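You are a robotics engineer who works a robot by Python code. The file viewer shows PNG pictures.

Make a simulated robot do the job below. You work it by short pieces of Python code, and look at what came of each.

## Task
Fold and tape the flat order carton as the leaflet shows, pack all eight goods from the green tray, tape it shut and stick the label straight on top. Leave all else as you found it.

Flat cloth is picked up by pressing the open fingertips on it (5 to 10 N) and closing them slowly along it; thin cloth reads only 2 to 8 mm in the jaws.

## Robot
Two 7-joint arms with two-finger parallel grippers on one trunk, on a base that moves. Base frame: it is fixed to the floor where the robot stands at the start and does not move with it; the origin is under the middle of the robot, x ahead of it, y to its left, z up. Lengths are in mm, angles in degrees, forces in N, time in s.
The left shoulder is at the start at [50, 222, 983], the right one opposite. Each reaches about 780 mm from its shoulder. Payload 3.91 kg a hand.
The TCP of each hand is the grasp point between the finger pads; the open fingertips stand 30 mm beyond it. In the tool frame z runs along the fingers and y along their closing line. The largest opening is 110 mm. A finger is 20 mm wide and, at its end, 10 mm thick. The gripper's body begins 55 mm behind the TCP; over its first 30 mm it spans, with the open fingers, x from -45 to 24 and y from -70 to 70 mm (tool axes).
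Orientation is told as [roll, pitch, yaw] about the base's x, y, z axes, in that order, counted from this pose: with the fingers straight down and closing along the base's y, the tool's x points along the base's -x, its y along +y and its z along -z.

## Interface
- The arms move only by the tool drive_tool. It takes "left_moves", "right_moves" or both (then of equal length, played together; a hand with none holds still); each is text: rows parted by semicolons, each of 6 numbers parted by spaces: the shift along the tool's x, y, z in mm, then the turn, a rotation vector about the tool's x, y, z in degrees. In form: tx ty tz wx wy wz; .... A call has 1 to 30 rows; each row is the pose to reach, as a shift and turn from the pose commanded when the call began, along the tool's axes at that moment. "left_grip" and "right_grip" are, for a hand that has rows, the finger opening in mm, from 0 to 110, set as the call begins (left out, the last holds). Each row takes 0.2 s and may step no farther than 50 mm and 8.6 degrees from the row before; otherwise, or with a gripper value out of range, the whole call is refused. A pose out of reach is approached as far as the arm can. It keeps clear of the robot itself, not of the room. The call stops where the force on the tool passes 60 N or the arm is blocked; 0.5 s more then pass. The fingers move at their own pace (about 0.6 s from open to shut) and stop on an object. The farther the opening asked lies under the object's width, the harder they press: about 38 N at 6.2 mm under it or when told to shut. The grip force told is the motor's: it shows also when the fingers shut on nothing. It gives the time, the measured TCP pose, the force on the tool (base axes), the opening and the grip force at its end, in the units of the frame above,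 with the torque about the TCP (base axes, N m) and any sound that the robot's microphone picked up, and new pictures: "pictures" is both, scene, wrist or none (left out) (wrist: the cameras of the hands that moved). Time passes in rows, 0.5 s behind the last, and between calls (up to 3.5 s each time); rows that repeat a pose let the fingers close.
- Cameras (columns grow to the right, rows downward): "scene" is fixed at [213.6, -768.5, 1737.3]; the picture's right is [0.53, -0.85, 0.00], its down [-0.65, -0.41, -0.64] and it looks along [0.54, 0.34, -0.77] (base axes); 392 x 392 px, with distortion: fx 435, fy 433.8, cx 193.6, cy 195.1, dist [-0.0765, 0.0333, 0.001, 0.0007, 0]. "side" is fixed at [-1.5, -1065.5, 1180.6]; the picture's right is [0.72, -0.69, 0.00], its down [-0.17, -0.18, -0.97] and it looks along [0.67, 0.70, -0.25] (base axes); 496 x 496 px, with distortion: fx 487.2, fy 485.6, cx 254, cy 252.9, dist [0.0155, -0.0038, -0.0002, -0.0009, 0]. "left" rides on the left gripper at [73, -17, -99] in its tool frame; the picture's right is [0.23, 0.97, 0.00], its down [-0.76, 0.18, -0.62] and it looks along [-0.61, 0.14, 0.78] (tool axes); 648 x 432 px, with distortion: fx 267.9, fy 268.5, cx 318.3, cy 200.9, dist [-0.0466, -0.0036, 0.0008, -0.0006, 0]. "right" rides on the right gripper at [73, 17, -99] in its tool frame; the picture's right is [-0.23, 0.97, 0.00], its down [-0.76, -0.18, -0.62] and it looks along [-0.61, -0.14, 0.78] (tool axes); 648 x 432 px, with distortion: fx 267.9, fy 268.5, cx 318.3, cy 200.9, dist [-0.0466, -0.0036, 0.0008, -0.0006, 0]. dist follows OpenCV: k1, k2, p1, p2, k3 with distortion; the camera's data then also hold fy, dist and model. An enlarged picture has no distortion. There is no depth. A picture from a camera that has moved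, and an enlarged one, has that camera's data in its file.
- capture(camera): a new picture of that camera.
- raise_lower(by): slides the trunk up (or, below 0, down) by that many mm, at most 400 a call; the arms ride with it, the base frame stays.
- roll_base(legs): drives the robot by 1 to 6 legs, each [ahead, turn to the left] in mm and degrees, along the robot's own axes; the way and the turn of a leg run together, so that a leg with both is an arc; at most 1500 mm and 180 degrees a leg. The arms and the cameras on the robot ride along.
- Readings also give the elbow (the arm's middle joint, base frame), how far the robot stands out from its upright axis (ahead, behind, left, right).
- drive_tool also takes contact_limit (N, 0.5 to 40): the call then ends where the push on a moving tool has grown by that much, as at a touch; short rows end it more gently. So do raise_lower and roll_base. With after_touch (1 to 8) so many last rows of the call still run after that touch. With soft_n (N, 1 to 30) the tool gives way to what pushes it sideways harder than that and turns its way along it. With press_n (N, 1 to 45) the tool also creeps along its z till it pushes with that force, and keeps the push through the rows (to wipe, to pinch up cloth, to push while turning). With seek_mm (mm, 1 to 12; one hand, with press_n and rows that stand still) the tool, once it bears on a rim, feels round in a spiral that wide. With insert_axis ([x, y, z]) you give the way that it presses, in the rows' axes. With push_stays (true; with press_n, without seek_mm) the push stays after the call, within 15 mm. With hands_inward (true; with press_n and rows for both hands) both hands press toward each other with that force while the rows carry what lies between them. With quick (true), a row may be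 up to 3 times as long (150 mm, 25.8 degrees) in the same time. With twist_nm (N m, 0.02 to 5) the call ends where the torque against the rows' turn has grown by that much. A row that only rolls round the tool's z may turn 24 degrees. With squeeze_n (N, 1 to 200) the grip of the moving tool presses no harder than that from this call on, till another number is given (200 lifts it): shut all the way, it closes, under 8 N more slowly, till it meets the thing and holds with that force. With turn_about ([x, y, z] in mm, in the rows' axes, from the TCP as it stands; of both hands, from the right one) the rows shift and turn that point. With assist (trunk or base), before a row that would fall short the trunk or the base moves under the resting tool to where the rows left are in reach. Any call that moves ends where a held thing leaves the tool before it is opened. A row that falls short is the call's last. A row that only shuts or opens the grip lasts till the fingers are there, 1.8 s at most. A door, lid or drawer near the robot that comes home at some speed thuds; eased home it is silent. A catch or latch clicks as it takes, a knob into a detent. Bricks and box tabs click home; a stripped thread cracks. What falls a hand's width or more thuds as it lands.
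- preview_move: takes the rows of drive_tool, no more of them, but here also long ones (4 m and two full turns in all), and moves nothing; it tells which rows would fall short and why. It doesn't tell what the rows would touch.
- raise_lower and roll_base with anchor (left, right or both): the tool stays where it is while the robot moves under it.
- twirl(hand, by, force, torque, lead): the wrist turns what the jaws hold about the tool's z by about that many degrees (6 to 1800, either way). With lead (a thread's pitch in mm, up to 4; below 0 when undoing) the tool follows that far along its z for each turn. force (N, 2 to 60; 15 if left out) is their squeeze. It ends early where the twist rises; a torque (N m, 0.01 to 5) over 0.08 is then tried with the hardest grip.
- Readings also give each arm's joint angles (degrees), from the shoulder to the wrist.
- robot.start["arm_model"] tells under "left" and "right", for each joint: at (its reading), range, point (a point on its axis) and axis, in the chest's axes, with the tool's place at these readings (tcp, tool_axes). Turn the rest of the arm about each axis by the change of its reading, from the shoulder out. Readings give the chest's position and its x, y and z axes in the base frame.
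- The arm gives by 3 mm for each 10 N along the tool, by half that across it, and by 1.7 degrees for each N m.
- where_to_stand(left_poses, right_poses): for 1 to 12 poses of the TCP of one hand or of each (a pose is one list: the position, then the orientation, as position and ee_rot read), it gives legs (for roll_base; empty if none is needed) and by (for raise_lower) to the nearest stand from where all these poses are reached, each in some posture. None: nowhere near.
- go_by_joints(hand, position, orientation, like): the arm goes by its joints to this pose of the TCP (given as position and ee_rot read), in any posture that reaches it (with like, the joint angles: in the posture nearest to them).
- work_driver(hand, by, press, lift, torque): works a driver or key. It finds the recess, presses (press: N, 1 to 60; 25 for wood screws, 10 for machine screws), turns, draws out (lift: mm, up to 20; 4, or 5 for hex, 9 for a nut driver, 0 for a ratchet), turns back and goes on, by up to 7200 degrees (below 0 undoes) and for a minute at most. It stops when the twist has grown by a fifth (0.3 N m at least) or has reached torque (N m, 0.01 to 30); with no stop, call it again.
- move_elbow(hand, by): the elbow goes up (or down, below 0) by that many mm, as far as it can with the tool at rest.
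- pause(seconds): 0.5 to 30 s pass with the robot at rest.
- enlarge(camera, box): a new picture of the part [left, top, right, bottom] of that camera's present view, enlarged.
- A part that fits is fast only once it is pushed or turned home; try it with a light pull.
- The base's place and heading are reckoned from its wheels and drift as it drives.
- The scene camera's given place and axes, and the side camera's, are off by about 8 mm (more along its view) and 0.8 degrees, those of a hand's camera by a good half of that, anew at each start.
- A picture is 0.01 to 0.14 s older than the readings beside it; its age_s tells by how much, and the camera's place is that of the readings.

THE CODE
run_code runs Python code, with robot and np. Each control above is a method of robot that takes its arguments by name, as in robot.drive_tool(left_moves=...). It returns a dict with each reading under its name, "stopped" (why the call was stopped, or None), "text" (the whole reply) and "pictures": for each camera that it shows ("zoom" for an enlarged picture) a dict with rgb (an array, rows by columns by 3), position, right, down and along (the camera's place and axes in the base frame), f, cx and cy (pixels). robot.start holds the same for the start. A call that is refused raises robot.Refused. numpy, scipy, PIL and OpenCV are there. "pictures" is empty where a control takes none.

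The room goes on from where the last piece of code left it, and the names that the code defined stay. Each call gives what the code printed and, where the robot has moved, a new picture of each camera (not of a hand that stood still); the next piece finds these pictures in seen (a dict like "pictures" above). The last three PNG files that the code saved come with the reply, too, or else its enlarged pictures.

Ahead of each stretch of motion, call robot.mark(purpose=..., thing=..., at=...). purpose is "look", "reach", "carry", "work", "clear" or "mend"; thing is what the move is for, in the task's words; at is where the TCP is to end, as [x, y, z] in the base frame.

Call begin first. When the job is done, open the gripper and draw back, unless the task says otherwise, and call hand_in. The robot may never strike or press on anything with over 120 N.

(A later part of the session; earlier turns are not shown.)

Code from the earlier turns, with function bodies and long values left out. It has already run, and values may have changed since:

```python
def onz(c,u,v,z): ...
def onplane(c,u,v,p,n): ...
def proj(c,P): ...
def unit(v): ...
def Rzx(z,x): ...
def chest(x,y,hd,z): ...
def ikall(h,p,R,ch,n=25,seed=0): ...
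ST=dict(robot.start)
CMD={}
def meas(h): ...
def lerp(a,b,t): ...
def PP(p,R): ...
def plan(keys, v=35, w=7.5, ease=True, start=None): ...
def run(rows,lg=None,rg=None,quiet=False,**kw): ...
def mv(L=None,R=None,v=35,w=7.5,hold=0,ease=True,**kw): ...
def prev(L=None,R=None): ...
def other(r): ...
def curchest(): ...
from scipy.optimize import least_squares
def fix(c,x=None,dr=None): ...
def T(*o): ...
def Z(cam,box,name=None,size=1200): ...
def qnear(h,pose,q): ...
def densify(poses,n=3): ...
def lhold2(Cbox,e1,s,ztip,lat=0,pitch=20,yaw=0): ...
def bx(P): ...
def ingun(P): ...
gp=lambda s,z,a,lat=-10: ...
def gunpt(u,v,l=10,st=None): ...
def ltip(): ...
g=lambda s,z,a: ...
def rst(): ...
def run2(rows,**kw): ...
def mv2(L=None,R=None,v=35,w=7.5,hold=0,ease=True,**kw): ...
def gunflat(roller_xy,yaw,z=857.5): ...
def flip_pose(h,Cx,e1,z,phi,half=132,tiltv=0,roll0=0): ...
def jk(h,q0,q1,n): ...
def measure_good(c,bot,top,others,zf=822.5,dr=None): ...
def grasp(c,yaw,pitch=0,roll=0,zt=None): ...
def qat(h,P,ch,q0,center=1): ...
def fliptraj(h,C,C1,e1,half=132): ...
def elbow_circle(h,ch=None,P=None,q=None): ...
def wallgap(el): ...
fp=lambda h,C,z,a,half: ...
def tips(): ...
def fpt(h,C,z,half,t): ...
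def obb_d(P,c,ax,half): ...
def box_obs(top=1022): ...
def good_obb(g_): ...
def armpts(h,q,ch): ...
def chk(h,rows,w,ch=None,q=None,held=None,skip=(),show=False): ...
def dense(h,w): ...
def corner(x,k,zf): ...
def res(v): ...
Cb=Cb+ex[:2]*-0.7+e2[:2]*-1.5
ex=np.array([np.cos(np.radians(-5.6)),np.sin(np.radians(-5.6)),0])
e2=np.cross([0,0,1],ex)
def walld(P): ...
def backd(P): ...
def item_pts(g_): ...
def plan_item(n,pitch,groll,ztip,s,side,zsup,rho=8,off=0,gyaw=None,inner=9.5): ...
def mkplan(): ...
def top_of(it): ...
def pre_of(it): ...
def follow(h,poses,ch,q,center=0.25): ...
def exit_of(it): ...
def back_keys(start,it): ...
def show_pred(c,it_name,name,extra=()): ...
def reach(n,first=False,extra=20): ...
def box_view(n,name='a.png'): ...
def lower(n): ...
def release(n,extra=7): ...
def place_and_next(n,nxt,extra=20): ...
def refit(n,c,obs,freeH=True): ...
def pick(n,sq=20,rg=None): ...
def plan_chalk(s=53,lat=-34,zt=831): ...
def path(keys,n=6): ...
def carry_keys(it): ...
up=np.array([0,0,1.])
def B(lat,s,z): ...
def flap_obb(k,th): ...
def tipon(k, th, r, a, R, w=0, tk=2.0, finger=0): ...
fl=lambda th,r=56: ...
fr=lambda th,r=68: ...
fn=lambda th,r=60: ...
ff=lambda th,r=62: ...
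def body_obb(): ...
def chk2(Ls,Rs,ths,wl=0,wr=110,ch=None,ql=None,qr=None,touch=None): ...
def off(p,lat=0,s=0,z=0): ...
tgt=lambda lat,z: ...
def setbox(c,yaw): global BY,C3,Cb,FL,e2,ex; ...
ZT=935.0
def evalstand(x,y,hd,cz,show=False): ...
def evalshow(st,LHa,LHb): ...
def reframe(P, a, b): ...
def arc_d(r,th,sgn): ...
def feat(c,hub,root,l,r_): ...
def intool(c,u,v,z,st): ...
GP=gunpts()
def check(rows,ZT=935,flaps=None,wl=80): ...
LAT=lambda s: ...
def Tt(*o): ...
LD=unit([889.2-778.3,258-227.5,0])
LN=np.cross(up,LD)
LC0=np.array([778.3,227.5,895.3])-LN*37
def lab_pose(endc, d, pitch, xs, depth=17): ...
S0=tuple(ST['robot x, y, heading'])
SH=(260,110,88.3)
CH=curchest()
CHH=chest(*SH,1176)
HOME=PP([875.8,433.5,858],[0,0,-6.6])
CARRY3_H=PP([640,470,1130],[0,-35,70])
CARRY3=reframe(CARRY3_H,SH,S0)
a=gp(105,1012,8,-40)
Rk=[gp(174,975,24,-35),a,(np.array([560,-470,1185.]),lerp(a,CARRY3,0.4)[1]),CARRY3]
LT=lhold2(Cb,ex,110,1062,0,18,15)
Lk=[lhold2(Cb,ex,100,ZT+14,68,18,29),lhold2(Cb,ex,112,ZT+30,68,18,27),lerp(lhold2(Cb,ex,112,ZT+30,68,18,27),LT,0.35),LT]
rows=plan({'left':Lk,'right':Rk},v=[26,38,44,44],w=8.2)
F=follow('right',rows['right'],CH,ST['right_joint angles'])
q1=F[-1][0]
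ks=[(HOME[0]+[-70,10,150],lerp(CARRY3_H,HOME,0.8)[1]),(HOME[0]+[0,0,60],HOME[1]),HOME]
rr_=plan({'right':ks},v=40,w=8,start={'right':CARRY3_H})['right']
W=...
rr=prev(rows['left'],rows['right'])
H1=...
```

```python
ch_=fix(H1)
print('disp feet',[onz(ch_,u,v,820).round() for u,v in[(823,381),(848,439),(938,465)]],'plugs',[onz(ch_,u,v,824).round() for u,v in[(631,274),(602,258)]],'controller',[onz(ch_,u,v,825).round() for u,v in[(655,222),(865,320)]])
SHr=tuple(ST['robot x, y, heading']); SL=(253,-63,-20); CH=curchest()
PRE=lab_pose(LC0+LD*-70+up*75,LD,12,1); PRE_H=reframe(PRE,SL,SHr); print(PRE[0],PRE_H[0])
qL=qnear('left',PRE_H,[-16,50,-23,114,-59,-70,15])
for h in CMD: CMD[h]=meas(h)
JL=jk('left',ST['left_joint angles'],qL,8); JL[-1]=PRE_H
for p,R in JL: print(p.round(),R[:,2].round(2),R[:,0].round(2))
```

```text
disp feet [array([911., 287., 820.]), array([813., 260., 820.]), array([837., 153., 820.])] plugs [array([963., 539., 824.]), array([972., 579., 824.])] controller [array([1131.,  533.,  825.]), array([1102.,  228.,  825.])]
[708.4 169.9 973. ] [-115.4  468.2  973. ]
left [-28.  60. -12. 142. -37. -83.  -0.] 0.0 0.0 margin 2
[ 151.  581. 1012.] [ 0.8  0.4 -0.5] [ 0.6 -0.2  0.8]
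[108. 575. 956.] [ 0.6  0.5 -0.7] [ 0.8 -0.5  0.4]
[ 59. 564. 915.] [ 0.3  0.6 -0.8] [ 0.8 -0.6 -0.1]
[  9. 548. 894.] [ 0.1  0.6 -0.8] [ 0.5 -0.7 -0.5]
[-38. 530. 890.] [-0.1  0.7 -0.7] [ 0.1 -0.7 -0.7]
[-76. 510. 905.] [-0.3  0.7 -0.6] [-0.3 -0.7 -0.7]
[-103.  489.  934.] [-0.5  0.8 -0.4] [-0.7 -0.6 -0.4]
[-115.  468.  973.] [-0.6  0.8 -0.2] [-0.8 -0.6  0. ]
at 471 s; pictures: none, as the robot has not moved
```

```python
HOME=PP([881,438.5,858],[0,0,-6.6])
PRE=lab_pose(LC0+LD*-55+up*50,LD,8,1); PICK=lab_pose(LC0,LD,0,1); PLACE=lab_pose(B(-45,55,955),-e2,10,1)
def labpath():
    a=(PICK[0]+[0,0,25]-LD*25,PICK[1]); 
    m=lerp(PICK,PLACE,0.5); m=(np.array([730,-90,1000.]),m[1])
    return path([PRE,PICK,a,m,(PLACE[0]+[0,0,40],PLACE[1]),PLACE],5)
for st in[(245,-130,-15,1176),(245,-130,-25,1176),(235,-160,-15,1176),(235,-160,-25,1176),(240,-130,-35,1176),(225,-200,-20,1176)]:
    ch=chest(*st); F=follow('left',[PRE]*3+labpath(),ch,[-16,45,-20,120,-59,-65,15])
    Fr=follow('right',[PP(B(-45,s_,966),[0,-20,-8]) for s_ in(-45,-45,-45,0,45)],ch,[50,50,-50,90,80,-60,10])
    print(st,'pre',F[2][0].round(),'pick',F[7][0].round(),'mid',F[17][0].round(),'place',F[-1][0].round(),F[-1][4].round(),'min margin',round(min(f[2] for f in F)),'| R',Fr[2][0].round(),round(min(f[2] for f in Fr)))
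```

```text
(245, -130, -15, 1176) pre [-32.  61.  -5. 130. -41. -67.   8.] pick [-17.  51. -16. 108. -59. -57.  19.] mid [ 15.  59. -43. 129. -25. -29. -14.] place [ 68.  25. -98.  98.  12.   7. -36.] [ 626.  108. 1067.] min margin 14 | R [ 60.  62. -62. 124.  64. -86.  51.] 18
(245, -130, -25, 1176) pre [-54.  44.  18. 134. -46. -58.   6.] pick [-35.  31.  14. 112. -67. -42.  14.] mid [-19.  60. -10. 136. -30. -27. -13.] place [ 60.  38. -91. 107.  17.   1. -46.] [ 649.  111. 1054.] min margin 6 | R [ 67.  47. -68. 115.  63. -87.  46.] 25
(235, -160, -15, 1176) pre [-39.  63.   3. 127. -40. -62.  13.] pick [-19.  53. -12. 105. -59. -53.  23.] mid [ 11.  65. -38. 128. -30. -24.  -5.] place [ 67.  30. -97. 101.   1.   9. -27.] [ 611.  107. 1068.] min margin 16 | R [ 63.  56. -65. 124.  62. -88.  56.] 20
(235, -160, -25, 1176) pre [-53.  36.  26. 130. -43. -46.   1.] pick [-31.  21.  25. 109. -68. -25.   8.] mid [-29.  60.   3. 134. -28. -20. -12.] place [ 60.  44. -91. 110.   7.   4. -36.] [ 635.  109. 1062.] min margin 6 | R [ 69.  42. -71. 115.  62. -88.  51.] 24
(240, -130, -35, 1176) pre [-55.  14.  35. 135. -44. -37.  -7.] pick [-30.   0.  43. 113. -68. -12.  -2.] mid [-45.  48.  17. 140. -28. -21. -19.] place [ 49.  51. -79. 115.  13.  -2. -45.] [ 661.  112. 1044.] min margin 4 | R [ 71.  32. -73. 104.  63. -86.  41.] 27
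(225, -200, -20, 1176) pre [-50.  45.  26. 124. -39. -44.   5.] pick [-26.  29.  21. 102. -67. -24.  13.] mid [-25.  65.   0. 128. -33. -13.  -3.] place [ 59.  44. -89. 108. -17.  11. -12.] [ 597.  108. 1060.] min margin 8 | R [ 69.  42. -72. 119.  60. -90.  60.] 21
at 471 s; pictures: none, as the robot has not moved
```

```python
SL=(252,-130,-15); PRE_H=reframe(PRE,SL,SHr)
qL=qnear('left',PRE_H,[-25,61,-10,130,-41,-67,10])
JL=jk('left',ST['left_joint angles'],qL,6); JL[-1]=PRE_H
JL=[(p+[0,0,dz],R) for (p,R),dz in zip(JL,(15,35,50,45,25,0))]
c0=CMD['right']; k1=(HOME[0]+[-70,10,150],lerp(c0,HOME,0.85)[1]); k2=(HOME[0]+[0,0,70],HOME[1]); k3=(HOME[0]+[0,0,10],HOME[1])
Rk=[lerp(c0,k1,0.25),lerp(c0,k1,0.5),lerp(c0,k1,0.75),k1,k2,k3]
rows=plan({'left':JL,'right':Rk},v=[42,42,42,42,40,26],w=8.3); print(len(rows['left']))
FL_=follow('left',rows['left'],CH,ST['left_joint angles']); FR_=follow('right',rows['right'],CH,ST['right_joint angles'])
print([round(f[2]) for f in FL_],FL_[-1][0].round(),[round(f[2]) for f in FR_]); print([round((p+GP@R.T)[:,2].min()) for p,R in rows['right']])
rr=prev(rows['left'],rows['right'])
if 'every row' in rr['text']:
    robot.mark(purpose='carry',thing='tape gun, back to its place',at=HOME[0].round().tolist())
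    r=run(rows,lg=26); print(ST['left_elbow'],ST['right_elbow'])
    if not r['stopped']:
        CMD['right']=meas('right')
        r=mv(R=[(HOME[0]+[0,0,-6],HOME[1])],v=4,ease=False,contact_limit=4.0)
    H2=Z('right',[60,0,520,270],'a.png',1400); H3=Z('side',[62,180,202,280],'b.png',1200)
```

```text
left [-34.  64.  -6. 130. -42. -69.  13.] 0.0 0.0 margin 14
30
[29, 32, 31, 30, 29, 28, 27, 26, 25, 24, 22, 21, 20, 19, 18, 17, 16, 16, 15, 14, 14, 14, 13, 13, 13, 13, 13, 13, 14, 14] [  9.  84. -59. 130. -37. -83.  30.] [11, 12, 13, 14, 14, 14, 14, 14, 14, 14, 14, 14, 14, 14, 14, 15, 15, 15, 16, 17, 20, 23, 26, 30, 35, 42, 36, 29, 23, 20]
[982, 980, 977, 975, 973, 972, 970, 969, 968, 966, 965, 964, 962, 961, 959, 958, 957, 955, 954, 945, 932, 919, 907, 894, 881, 870, 858, 846, 834, 828]
every row is in reach
t=478.1 stop=None
 l p[-155.9, 498.5, 949.3] e[81.8, 0.2, 29.4] F[0.2, 0.5, -0.6] T[0.01, 0.01, 0.02] w25.9 g0.2 q[14, 85, -64, 131, -36, -83, 31]
 r p[880.7, 440.1, 871.1] e[-0.1, -0.2, -6.6] F[0.4, -0.5, -4.0] T[0.03, -0.28, -0.03] w21.9 g38.2 q[-1, 72, 4, 71, 71, -87, 77]
  left joints allow a turn about the tool's z of: [200.0, -140.0] | right joints allow a turn about the tool's z of: [100.0, -250.0] | stops so far: 1
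[-257.5, 190.3, 1137.9] [764.5, 176.3, 1083.5]
t=479.6 stop=stopped in row 5 (right hand): the force on the tool changed by as much as was asked; the commanded pose now lies on the row's line, as far along as the tool got
 r p[880.9, 438.8, 859.9] e[0.0, 0.1, -6.6] F[-0.7, 0.2, -1.9] T[-0.03, -0.25, 0.0] w21.9 g38.6 q[-1, 70, 4, 70, 71, -86, 76]
  right joints allow a turn about the tool's z of: [100.0, -250.0] | stops so far: 1 | stopped in row 5 (right hand): the force on the tool changed by as much as was asked; the commanded pose now lies on the row's line, as far along as the tool got
at 480 s; pictures: scene, right, left, side, a.png, b.png
```

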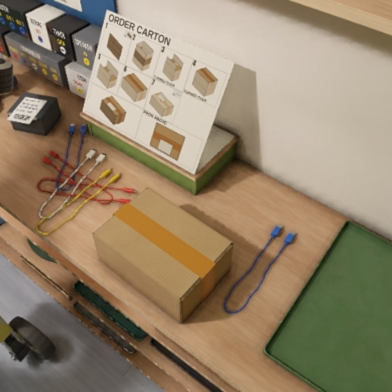

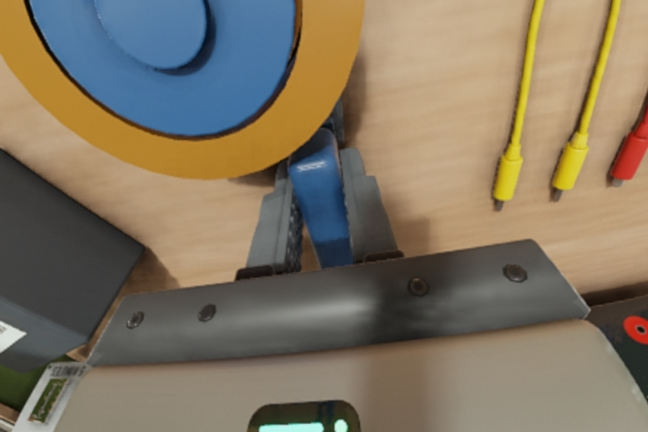

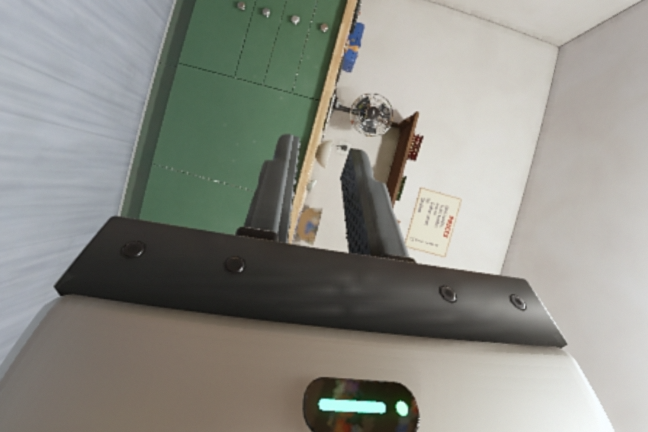

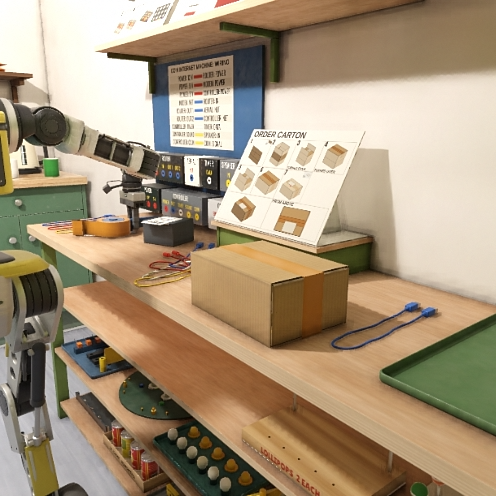

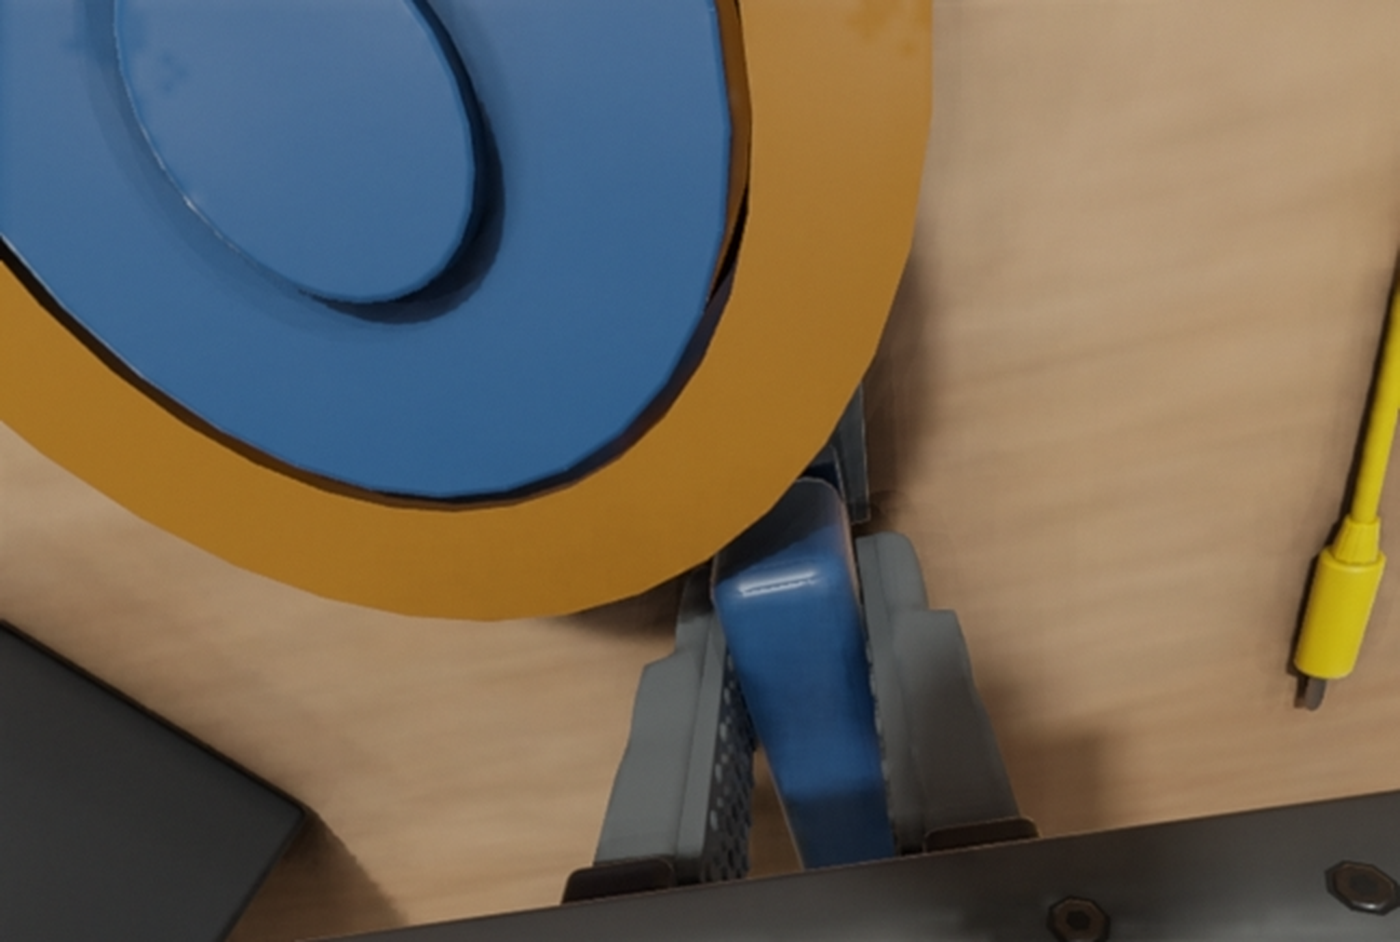

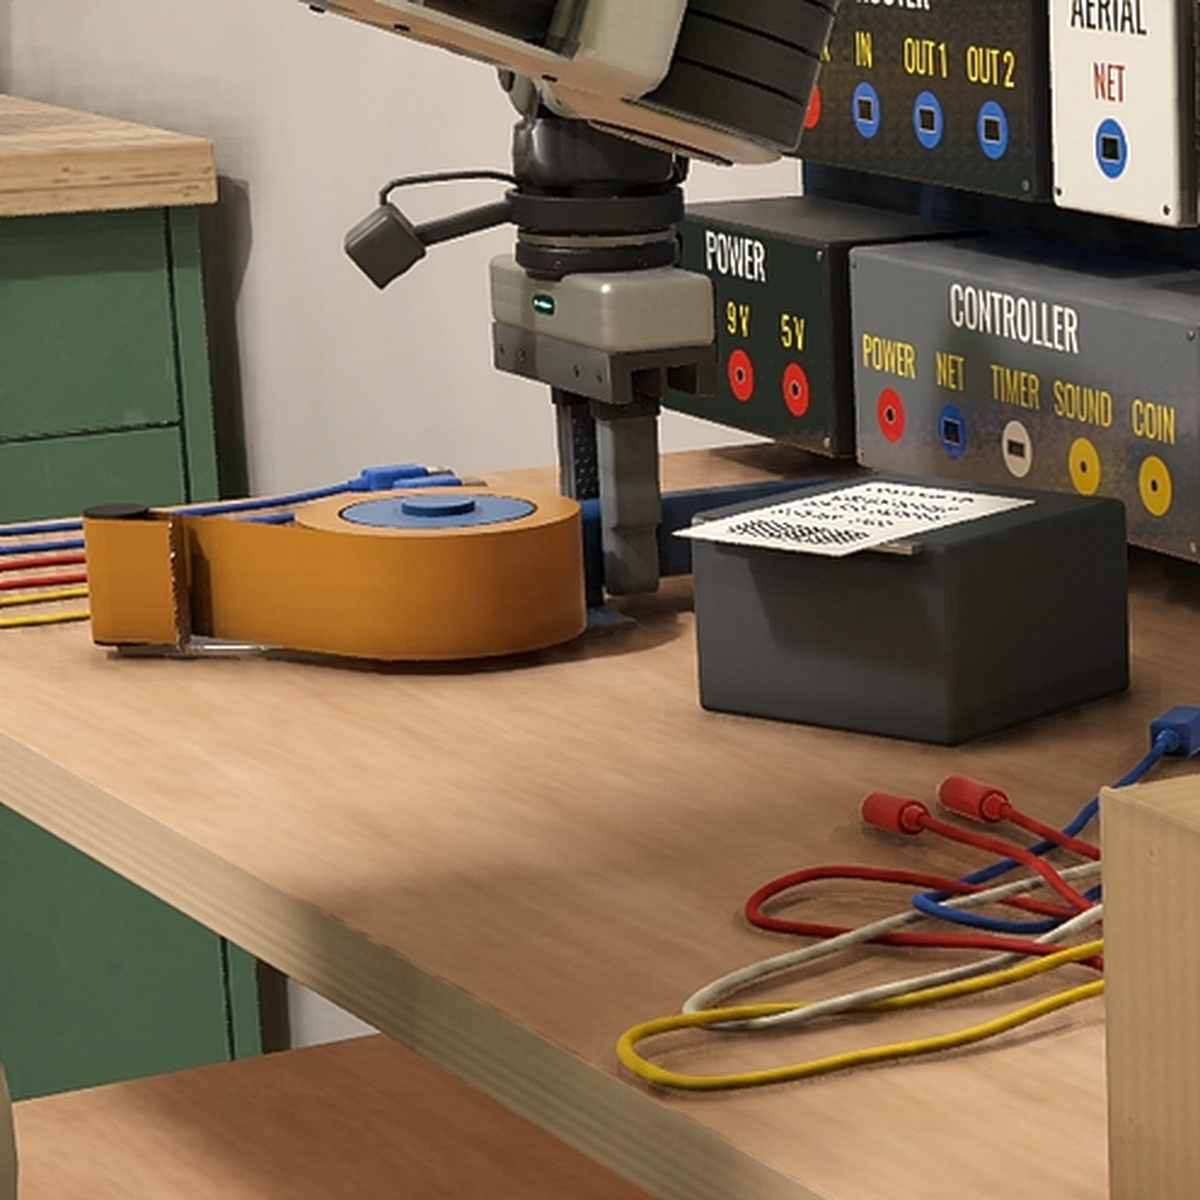

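```python
for h in CMD: CMD[h]=meas(h)
RHOV=PP(B(-55,-60,1062),[0,-10,-8]); RT=reframe(RHOV,SL,SHr); c0=CMD['right']; print(RT[0])
ks=[(c0[0]+[0,0,70],c0[1]),(np.array([760,460,1010.]),lerp(c0,RT,0.35)[1]),RT]
rows=plan({'right':ks},v=[26,44,44],w=8.3); F=follow('right',rows['right'],CH,ST['right_joint angles']); print([round(f[2]) for f in F],F[-1][0].round(),F[-1][4].round())
rr=prev(R=rows['right'])
if 'every row' in rr['text']:
    robot.mark(purpose='clear',thing='tape gun',at=RT[0].round().tolist())
    r=run({'right':[c0]*2+rows['right']},rg=40); print(ST['right_elbow'])
    H3=Z('side',[62,180,202,280],'b.png',1200)
    if not r['stopped']:
        robot.mark(purpose='reach',thing='label',at=PICK[0].round().tolist())
        r=other(robot.roll_base(legs=[[-245,0],[0,round(SL[2]-SHr[2],1)]])); print(ST['left_elbow'],ST['right_elbow'])
        L1=Z('left',[150,0,520,300],'a.png',1400); R1=Z('right',[60,0,620,300],'c.png',1300)
```

```text
[ 514.1  518.2 1062. ]
[30, 29, 29, 26, 23, 20, 19, 18, 21, 25, 30, 28, 26, 25, 25, 20, 19] [-35. 128.  38. 119. 108. -65.  44.] [ 710.  285. 1329.]
every row is in reach
t=484.4 stop=None
 r p[513.0, 516.8, 1063.1] e[0.0, -9.9, 96.3] F[0.4, 0.3, 0.4] T[0.0, 0.02, -0.04] w39.9 g0.0 q[-34, 130, 36, 119, 110, -64, 43]
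  right joints allow a turn about the tool's z of: [140.0, -220.0] | stops so far: 1
[705.8, 280.8, 1329.1]
t=490.3 stop=None
 l p[722.2, 192.0, 949.5] e[81.9, 0.2, -73.8] F[0.8, 0.8, 0.0] T[0.0, -0.04, 0.01] w25.9 g0.0 q[14, 85, -64, 131, -36, -83, 30]
 r p[586.7, -463.6, 1061.5] e[0.0, -10.2, -7.0] F[-0.9, 1.0, 0.9] T[0.0, -0.01, 0.01] w39.9 g0.0 q[-34, 130, 36, 119, 109, -64, 44]
  stops so far: 1
base [258.8, -121.0, -14.0] chest [253.9, -122.9, 1176.9] out [441.0, 293.0, 581.0, 519.0]
[448.1, 361.4, 1134.9] [313.5, -598.1, 1334.2]
at 490 s; pictures: scene, right, left, side, b.png, a.png, c.png
```

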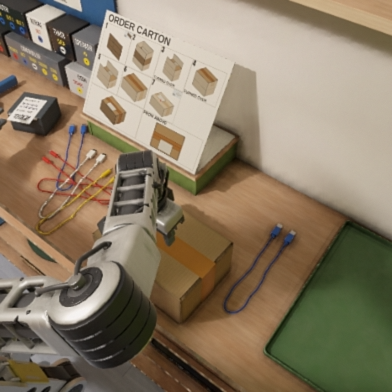

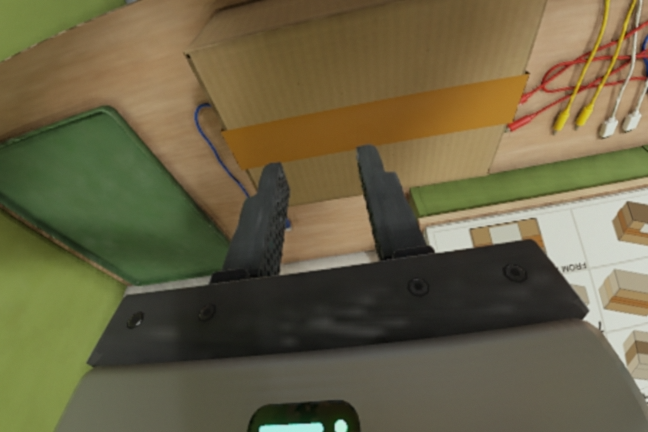

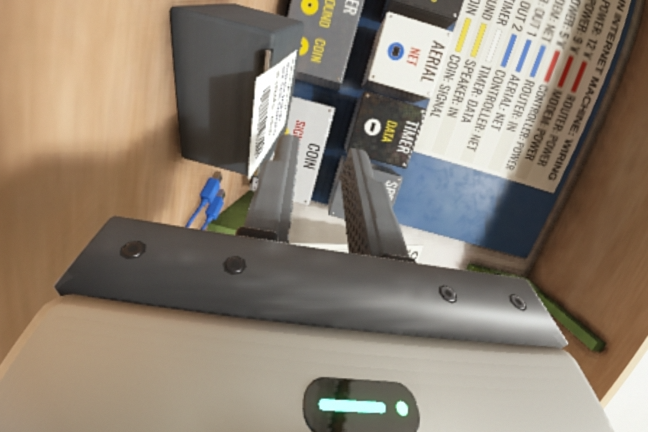

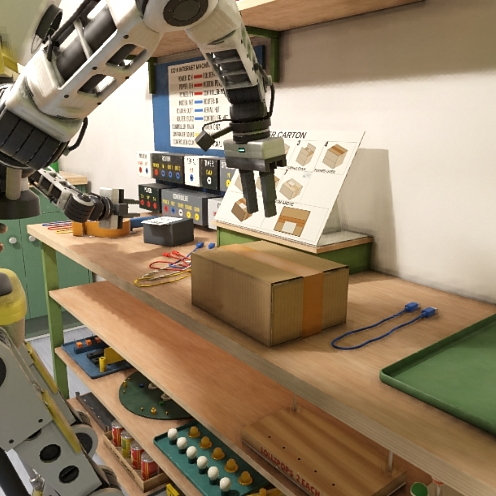

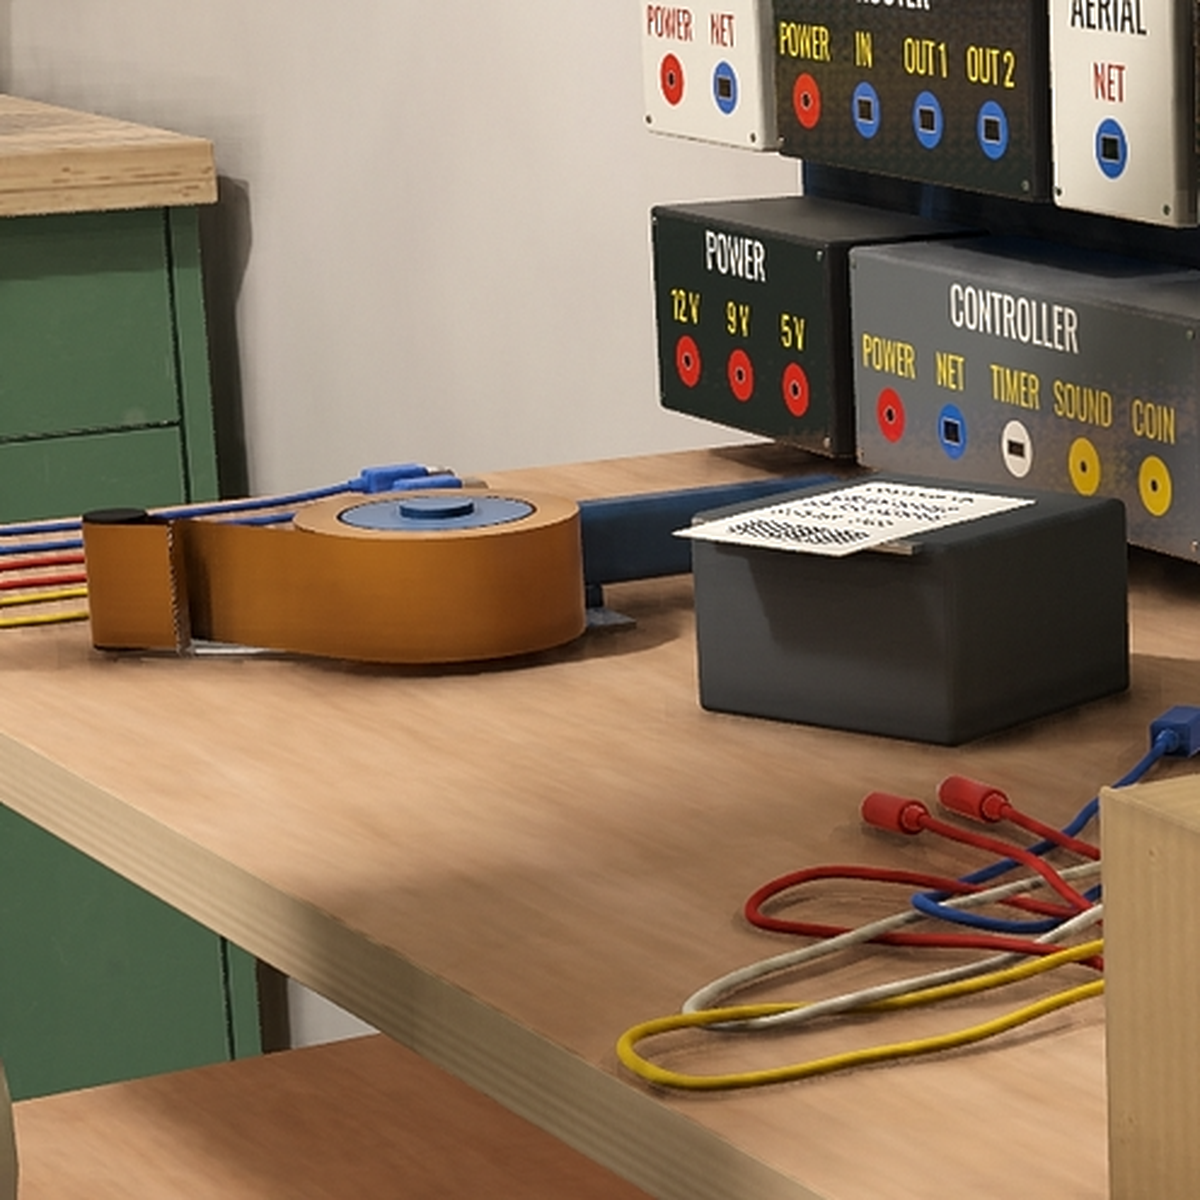

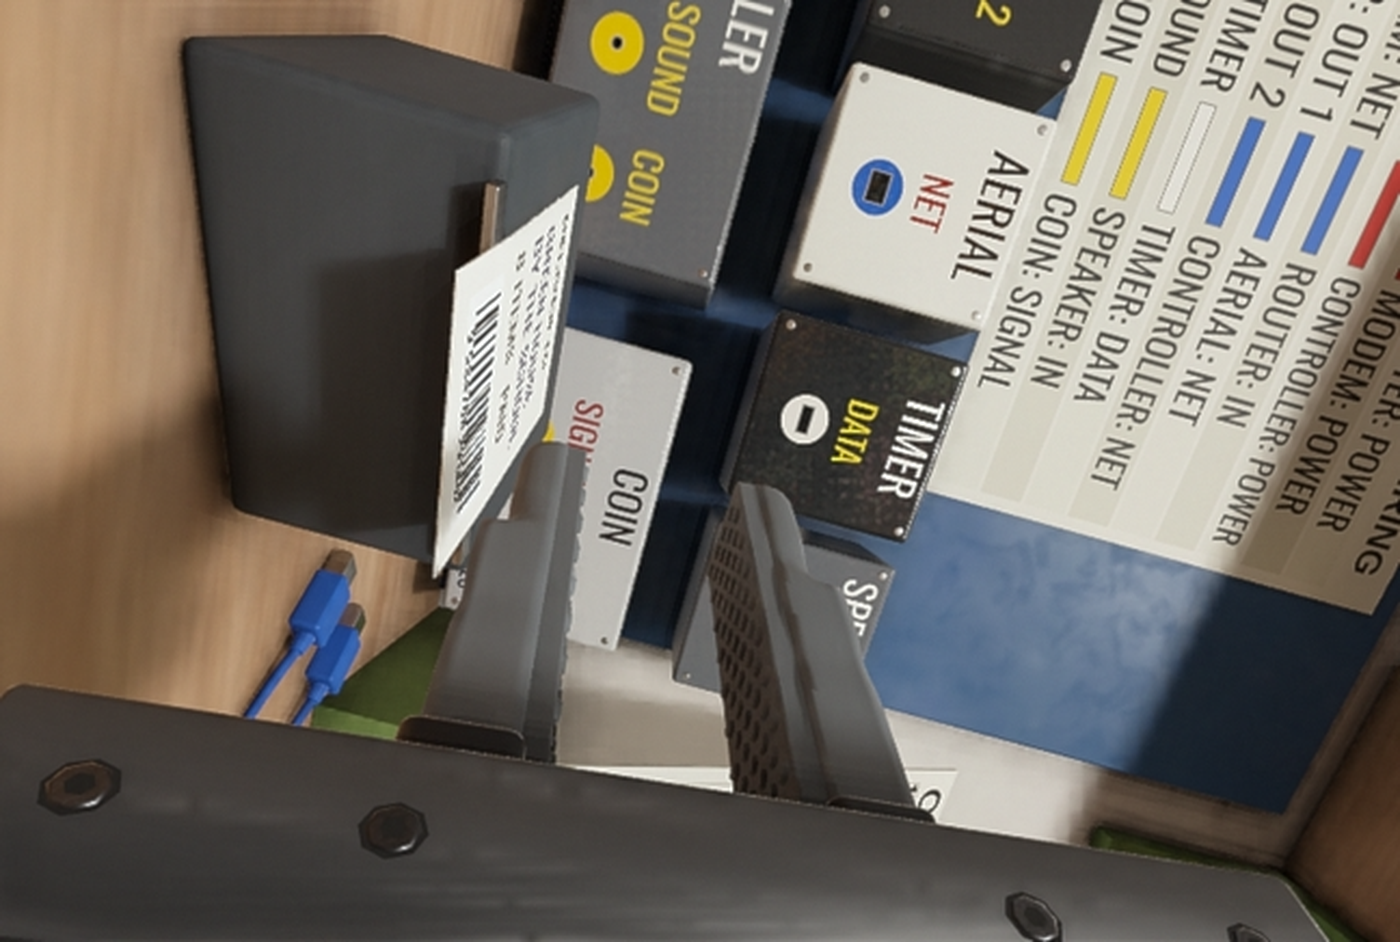

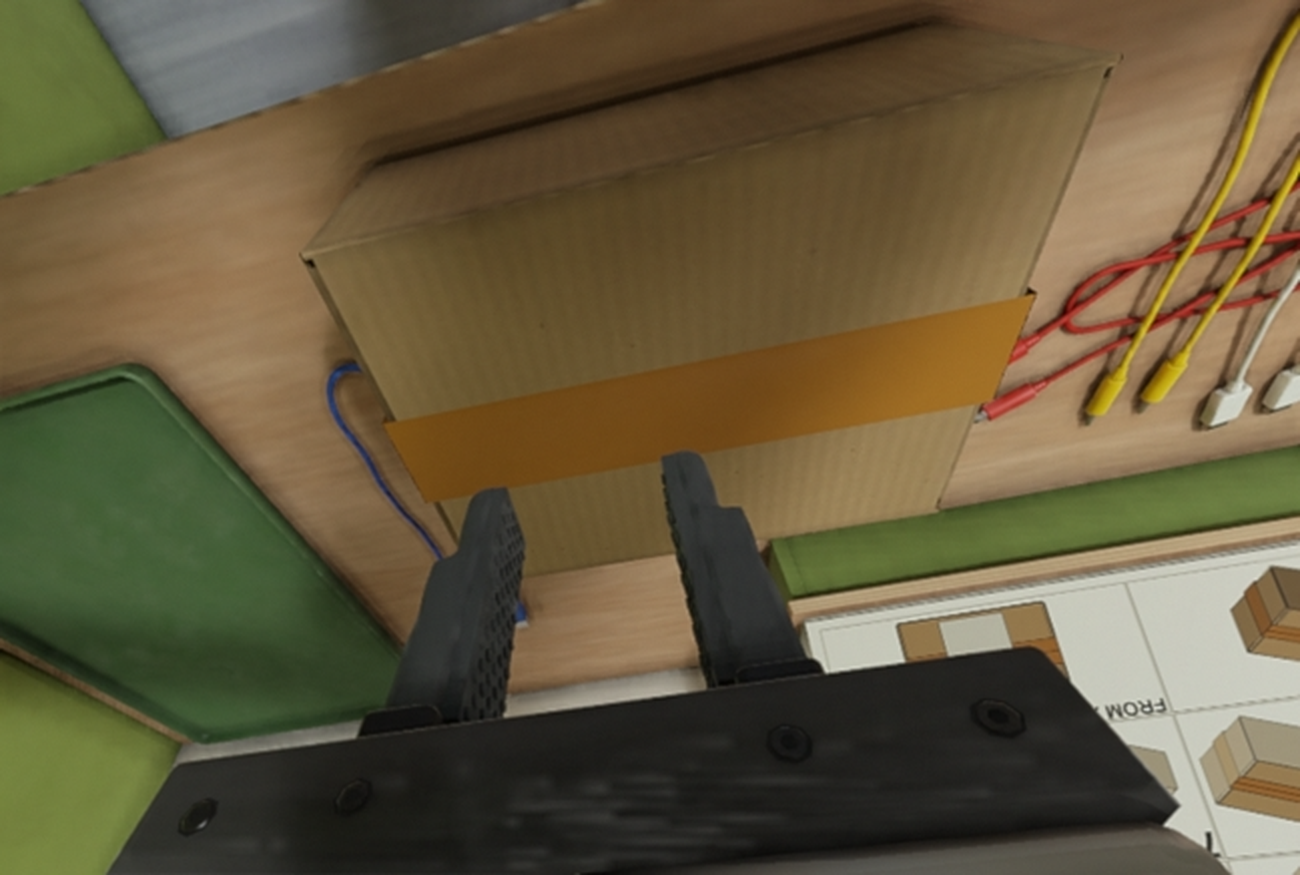

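```python
L2=Z('left',[225,35,325,195],'a.png',1300)
cr=fix(R1)
near=[onz(cr,u,v,934) for u,v in[(303,254),(1118,60)]]; tp=[onz(cr,u,v,936) for u,v in[(385,423),(1034,293),(993,400),(425,501)]]
print([bx(p) for p in near],[bx(p) for p in tp],'far-left',bx(onz(cr,939,511,934)))
Tc=np.mean(tp,0); d=(tp[1]-tp[0]+tp[2]-tp[3]); d2=near[1]-near[0]; print(Tc,np.degrees(np.arctan2(d[1],d[0]))-90,np.degrees(np.arctan2(d2[1],d2[0]))-90)
```

```text
[array([ -90.6, -128.6,  934. ]), array([-89.7, 129.1, 934. ])] [array([ -23.3, -130.9,  936. ]), array([-23.2, 131. , 936. ]), array([ 23.6, 132.3, 936. ]), array([  22.3, -132. ,  936. ])] far-left [ 92.7 129.6 934. ]
[ 641.  -428.8  936. ] -8.151708765445079 -8.194004953989179
at 490 s; pictures: a.png
```

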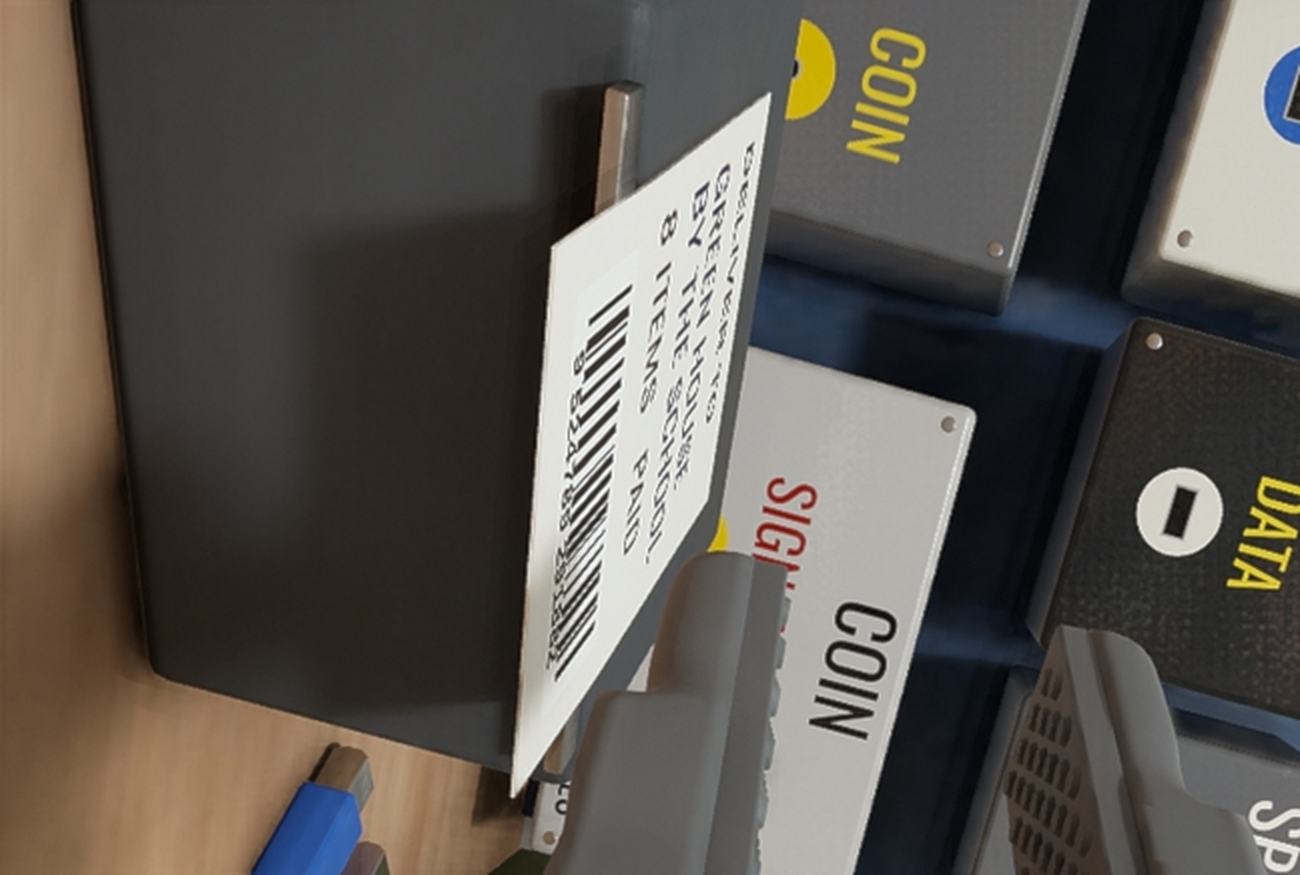

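```python
setbox([641.2,-428.8],-8.15)
c2=fix(L2); obs=np.array([(554,246),(512,796),(708,497),(770,92)],float)
def labpts(x,L=114,W=74):
    d=np.array([np.cos(np.radians(x[3])),np.sin(np.radians(x[3])),0]); n=np.cross(up,d); c=np.array(x[:3])
    return np.array([c+n*W/2,c-n*W/2,c-n*W/2+d*L,c+n*W/2+d*L])
for L_,W_ in((114,74),(111,74),(115,76),(112,75)):
    s_=least_squares(lambda x:(proj(c2,labpts(x,L_,W_))-obs).ravel(),[788,192,895,15]); print(L_,W_,s_.x.round(1),np.abs(s_.fun).max().round(1))
for z in(893,894,895,896): 
    P=np.array([onz(c2,u,v,z) for u,v in obs]); print(z,((P[0]+P[1])/2).round(1),np.linalg.norm(np.roll(P,-1,0)-P,axis=1).round(1))
print('feet',[onz(c2,u,v,820).round(1) for u,v in[(155,672)]],[onz(fix(L1),u,v,820).round(1) for u,v in[(184,42),(234,505)]])
print('bar',onz(c2,606,90,892).round(1),onz(c2,622,92,895).round(1))
```

```text
114 74 [783.6 193.3 896.6  16.3] 1.1
111 74 [783.2 193.4 896.8  16.6] 2.9
115 76 [788.1 192.4 895.4  16.5] 2.3
112 75 [785.6 192.9 896.2  16.7] 3.2
893 [796.2 190.8 893. ] [ 79.  124.1  80.2 123. ]
894 [792.6 191.5 894. ] [ 77.5 121.7  78.6 120.7]
895 [789.  192.3 895. ] [ 76.  119.4  77.1 118.4]
896 [785.4 193.  896. ] [ 74.5 117.   75.6 116. ]
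feet [array([840.9, 144.7, 820. ])] [array([807.1, 258.5, 820. ]), array([839.9, 146.1, 820. ])]
bar [799.7 247.1 892. ] [795.7 247.  895. ]
at 490 s; pictures: none, as the robot has not moved
```

```python
LD=np.array([np.cos(np.radians(16.4)),np.sin(np.radians(16.4)),0]); LC0=np.array([786,192.8,896.0])
PICK=lab_pose(LC0,LD,0,1,depth=17)
for h in CMD: CMD[h]=meas(h)
ks=[(PICK[0]-LD*36+up*3,PICK[1]),(PICK[0]-LD*22,PICK[1]),PICK]
rr=prev(L=ks)
robot.mark(purpose='reach',thing='label',at=PICK[0].round().tolist())
r=mv(L=ks,v=[24,14,10],w=5); print((meas('left')[0]-PICK[0]).round(1),ST['left_elbow'])
L3=Z('left',[240,35,400,215],'a.png',1300)
```

```text
every row is in reach
!! off target left [-1.  -0.7 -3. ] 0.22360677504511461
t=492.1 stop=None
 l p[772.5, 188.4, 893.0] e[89.9, 0.0, -73.8] F[-0.1, -0.3, 0.0] T[0.02, -0.01, 0.04] w25.9 g0.1 q[15, 69, -64, 109, -48, -79, 34]
  left joints allow a turn about the tool's z of: [210.0, -210.0] | stops so far: 1
[-1.  -0.7 -3. ] [460.9, 329.1, 1062.7]
at 492 s; pictures: scene, left, side, a.png
```

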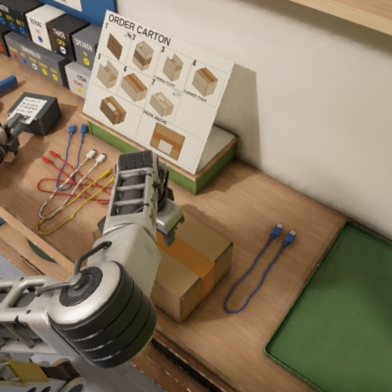

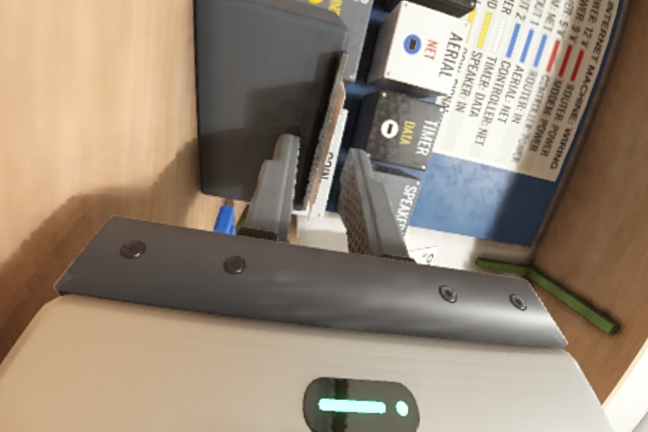

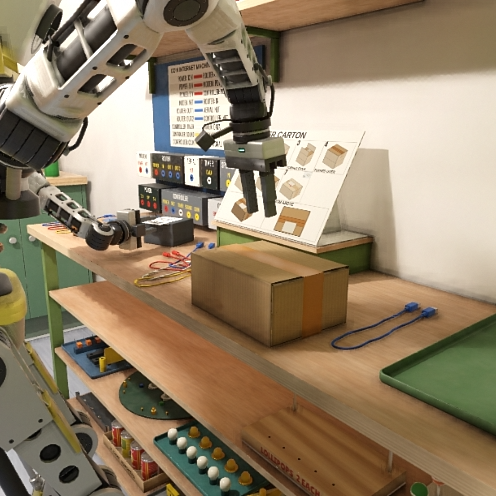

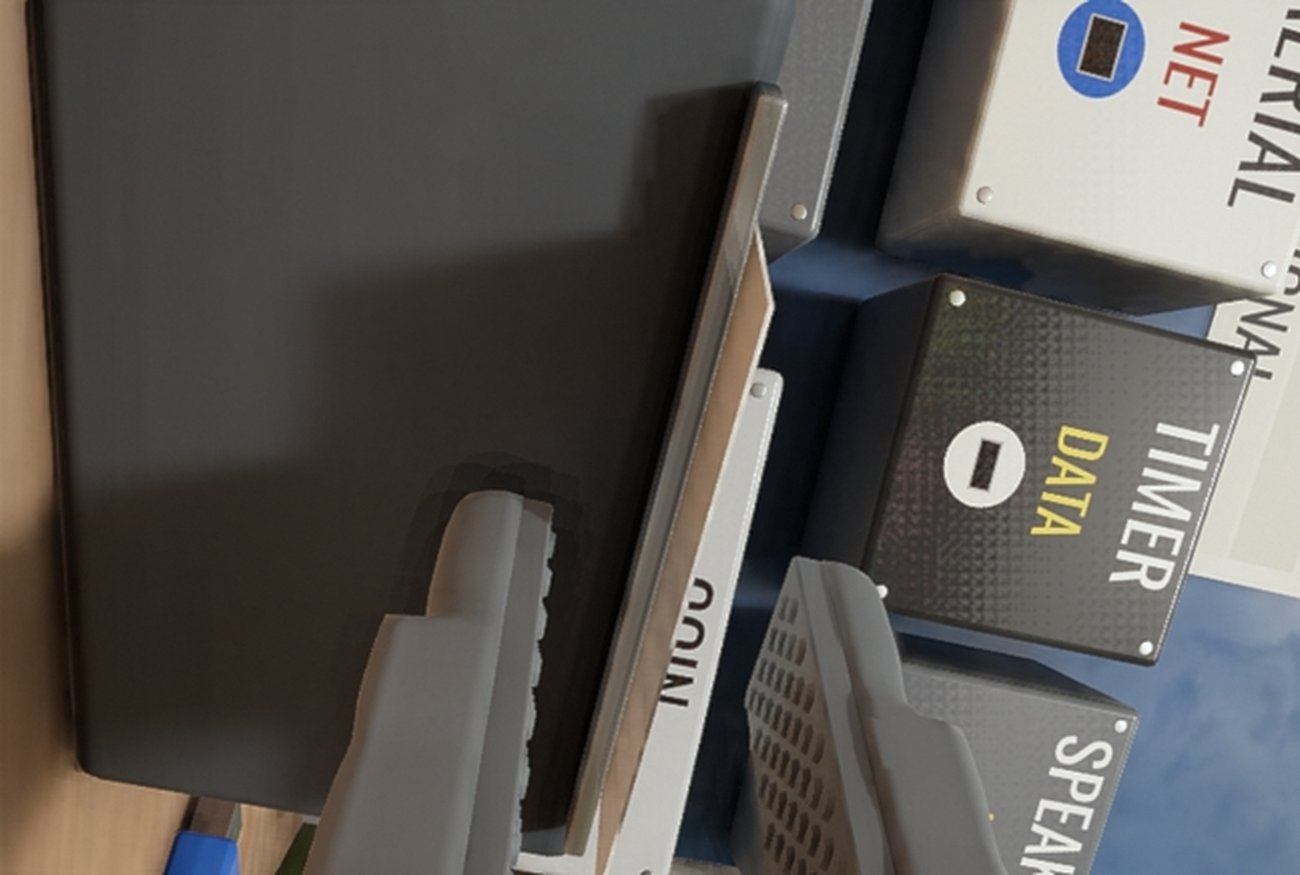

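```python
P,e=T((L2,554,246),(L3,773,306)); p,R=meas('left'); print(P,e,'in tool',R.T@(P-p))
c3_=fix(L3)
print('near edge on its own line',[ (R.T@(onplane(c3_,u,v,P,LD)-p)).round(1) for u,v in[(773,306),(690,580),(607,872)]])
print('finger pads',[(R.T@(onplane(c3_,u,v,p+R[:,2]*30,R[:,2])-p)).round(1) for u,v in[(553,505),(797,560),(748,700)]],R[:,1])
```

```text
[776.9 229.1 895.4] [0.3, 0.3] in tool [37.9  2.4 15.6]
near edge on its own line [array([38.2,  2.4, 15.6]), array([10.5,  2. , 15.7]), array([-30. ,   2. ,  15.9])]
finger pads [array([  8.5, -12.5,  30. ]), array([ 8.1, 15.4, 30. ]), array([-11.2,  15.2,  30. ])] [0. 0. 1.]
at 492 s; pictures: none, as the robot has not moved
```

```python
CMD['left']=meas('left'); c0=CMD['left']
r=run({'left':[(c0[0]+up*0.5,c0[1])]},lg=0)
robot.mark(purpose='carry',thing='label',at=lab_pose(B(-45,55,955),-e2,10,1)[0].round().tolist())
r=mv(L=[(c0[0]-LD*12+up*5,c0[1]),(c0[0]-LD*40+up*32,c0[1])],v=[6,14],ease=False)
L4=Z('left',[200,0,440,230],'a.png',1300); S4=Z('side',[90,180,210,270],'b.png',1300)
```

```text
t=492.7 stop=None
 l p[773.4, 188.8, 896.5] e[90.3, 0.0, -73.8] F[0.5, 0.5, 1.5] T[0.04, -0.12, -0.11] w0.0 g38.0 q[15, 69, -64, 109, -49, -79, 34]
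  left joints allow a turn about the tool's z of: [210.0, -210.0] | stops so far: 1
t=494.2 stop=None
 l p[735.9, 177.7, 925.5] e[89.9, 0.0, -73.8] F[0.5, 0.2, 0.1] T[0.0, 0.04, -0.02] w0.0 g37.7 q[12, 74, -64, 122, -48, -86, 30]
  left joints allow a turn about the tool's z of: [200.0, -210.0] | stops so far: 1
at 494 s; pictures: scene, left, side, a.png, b.png
```

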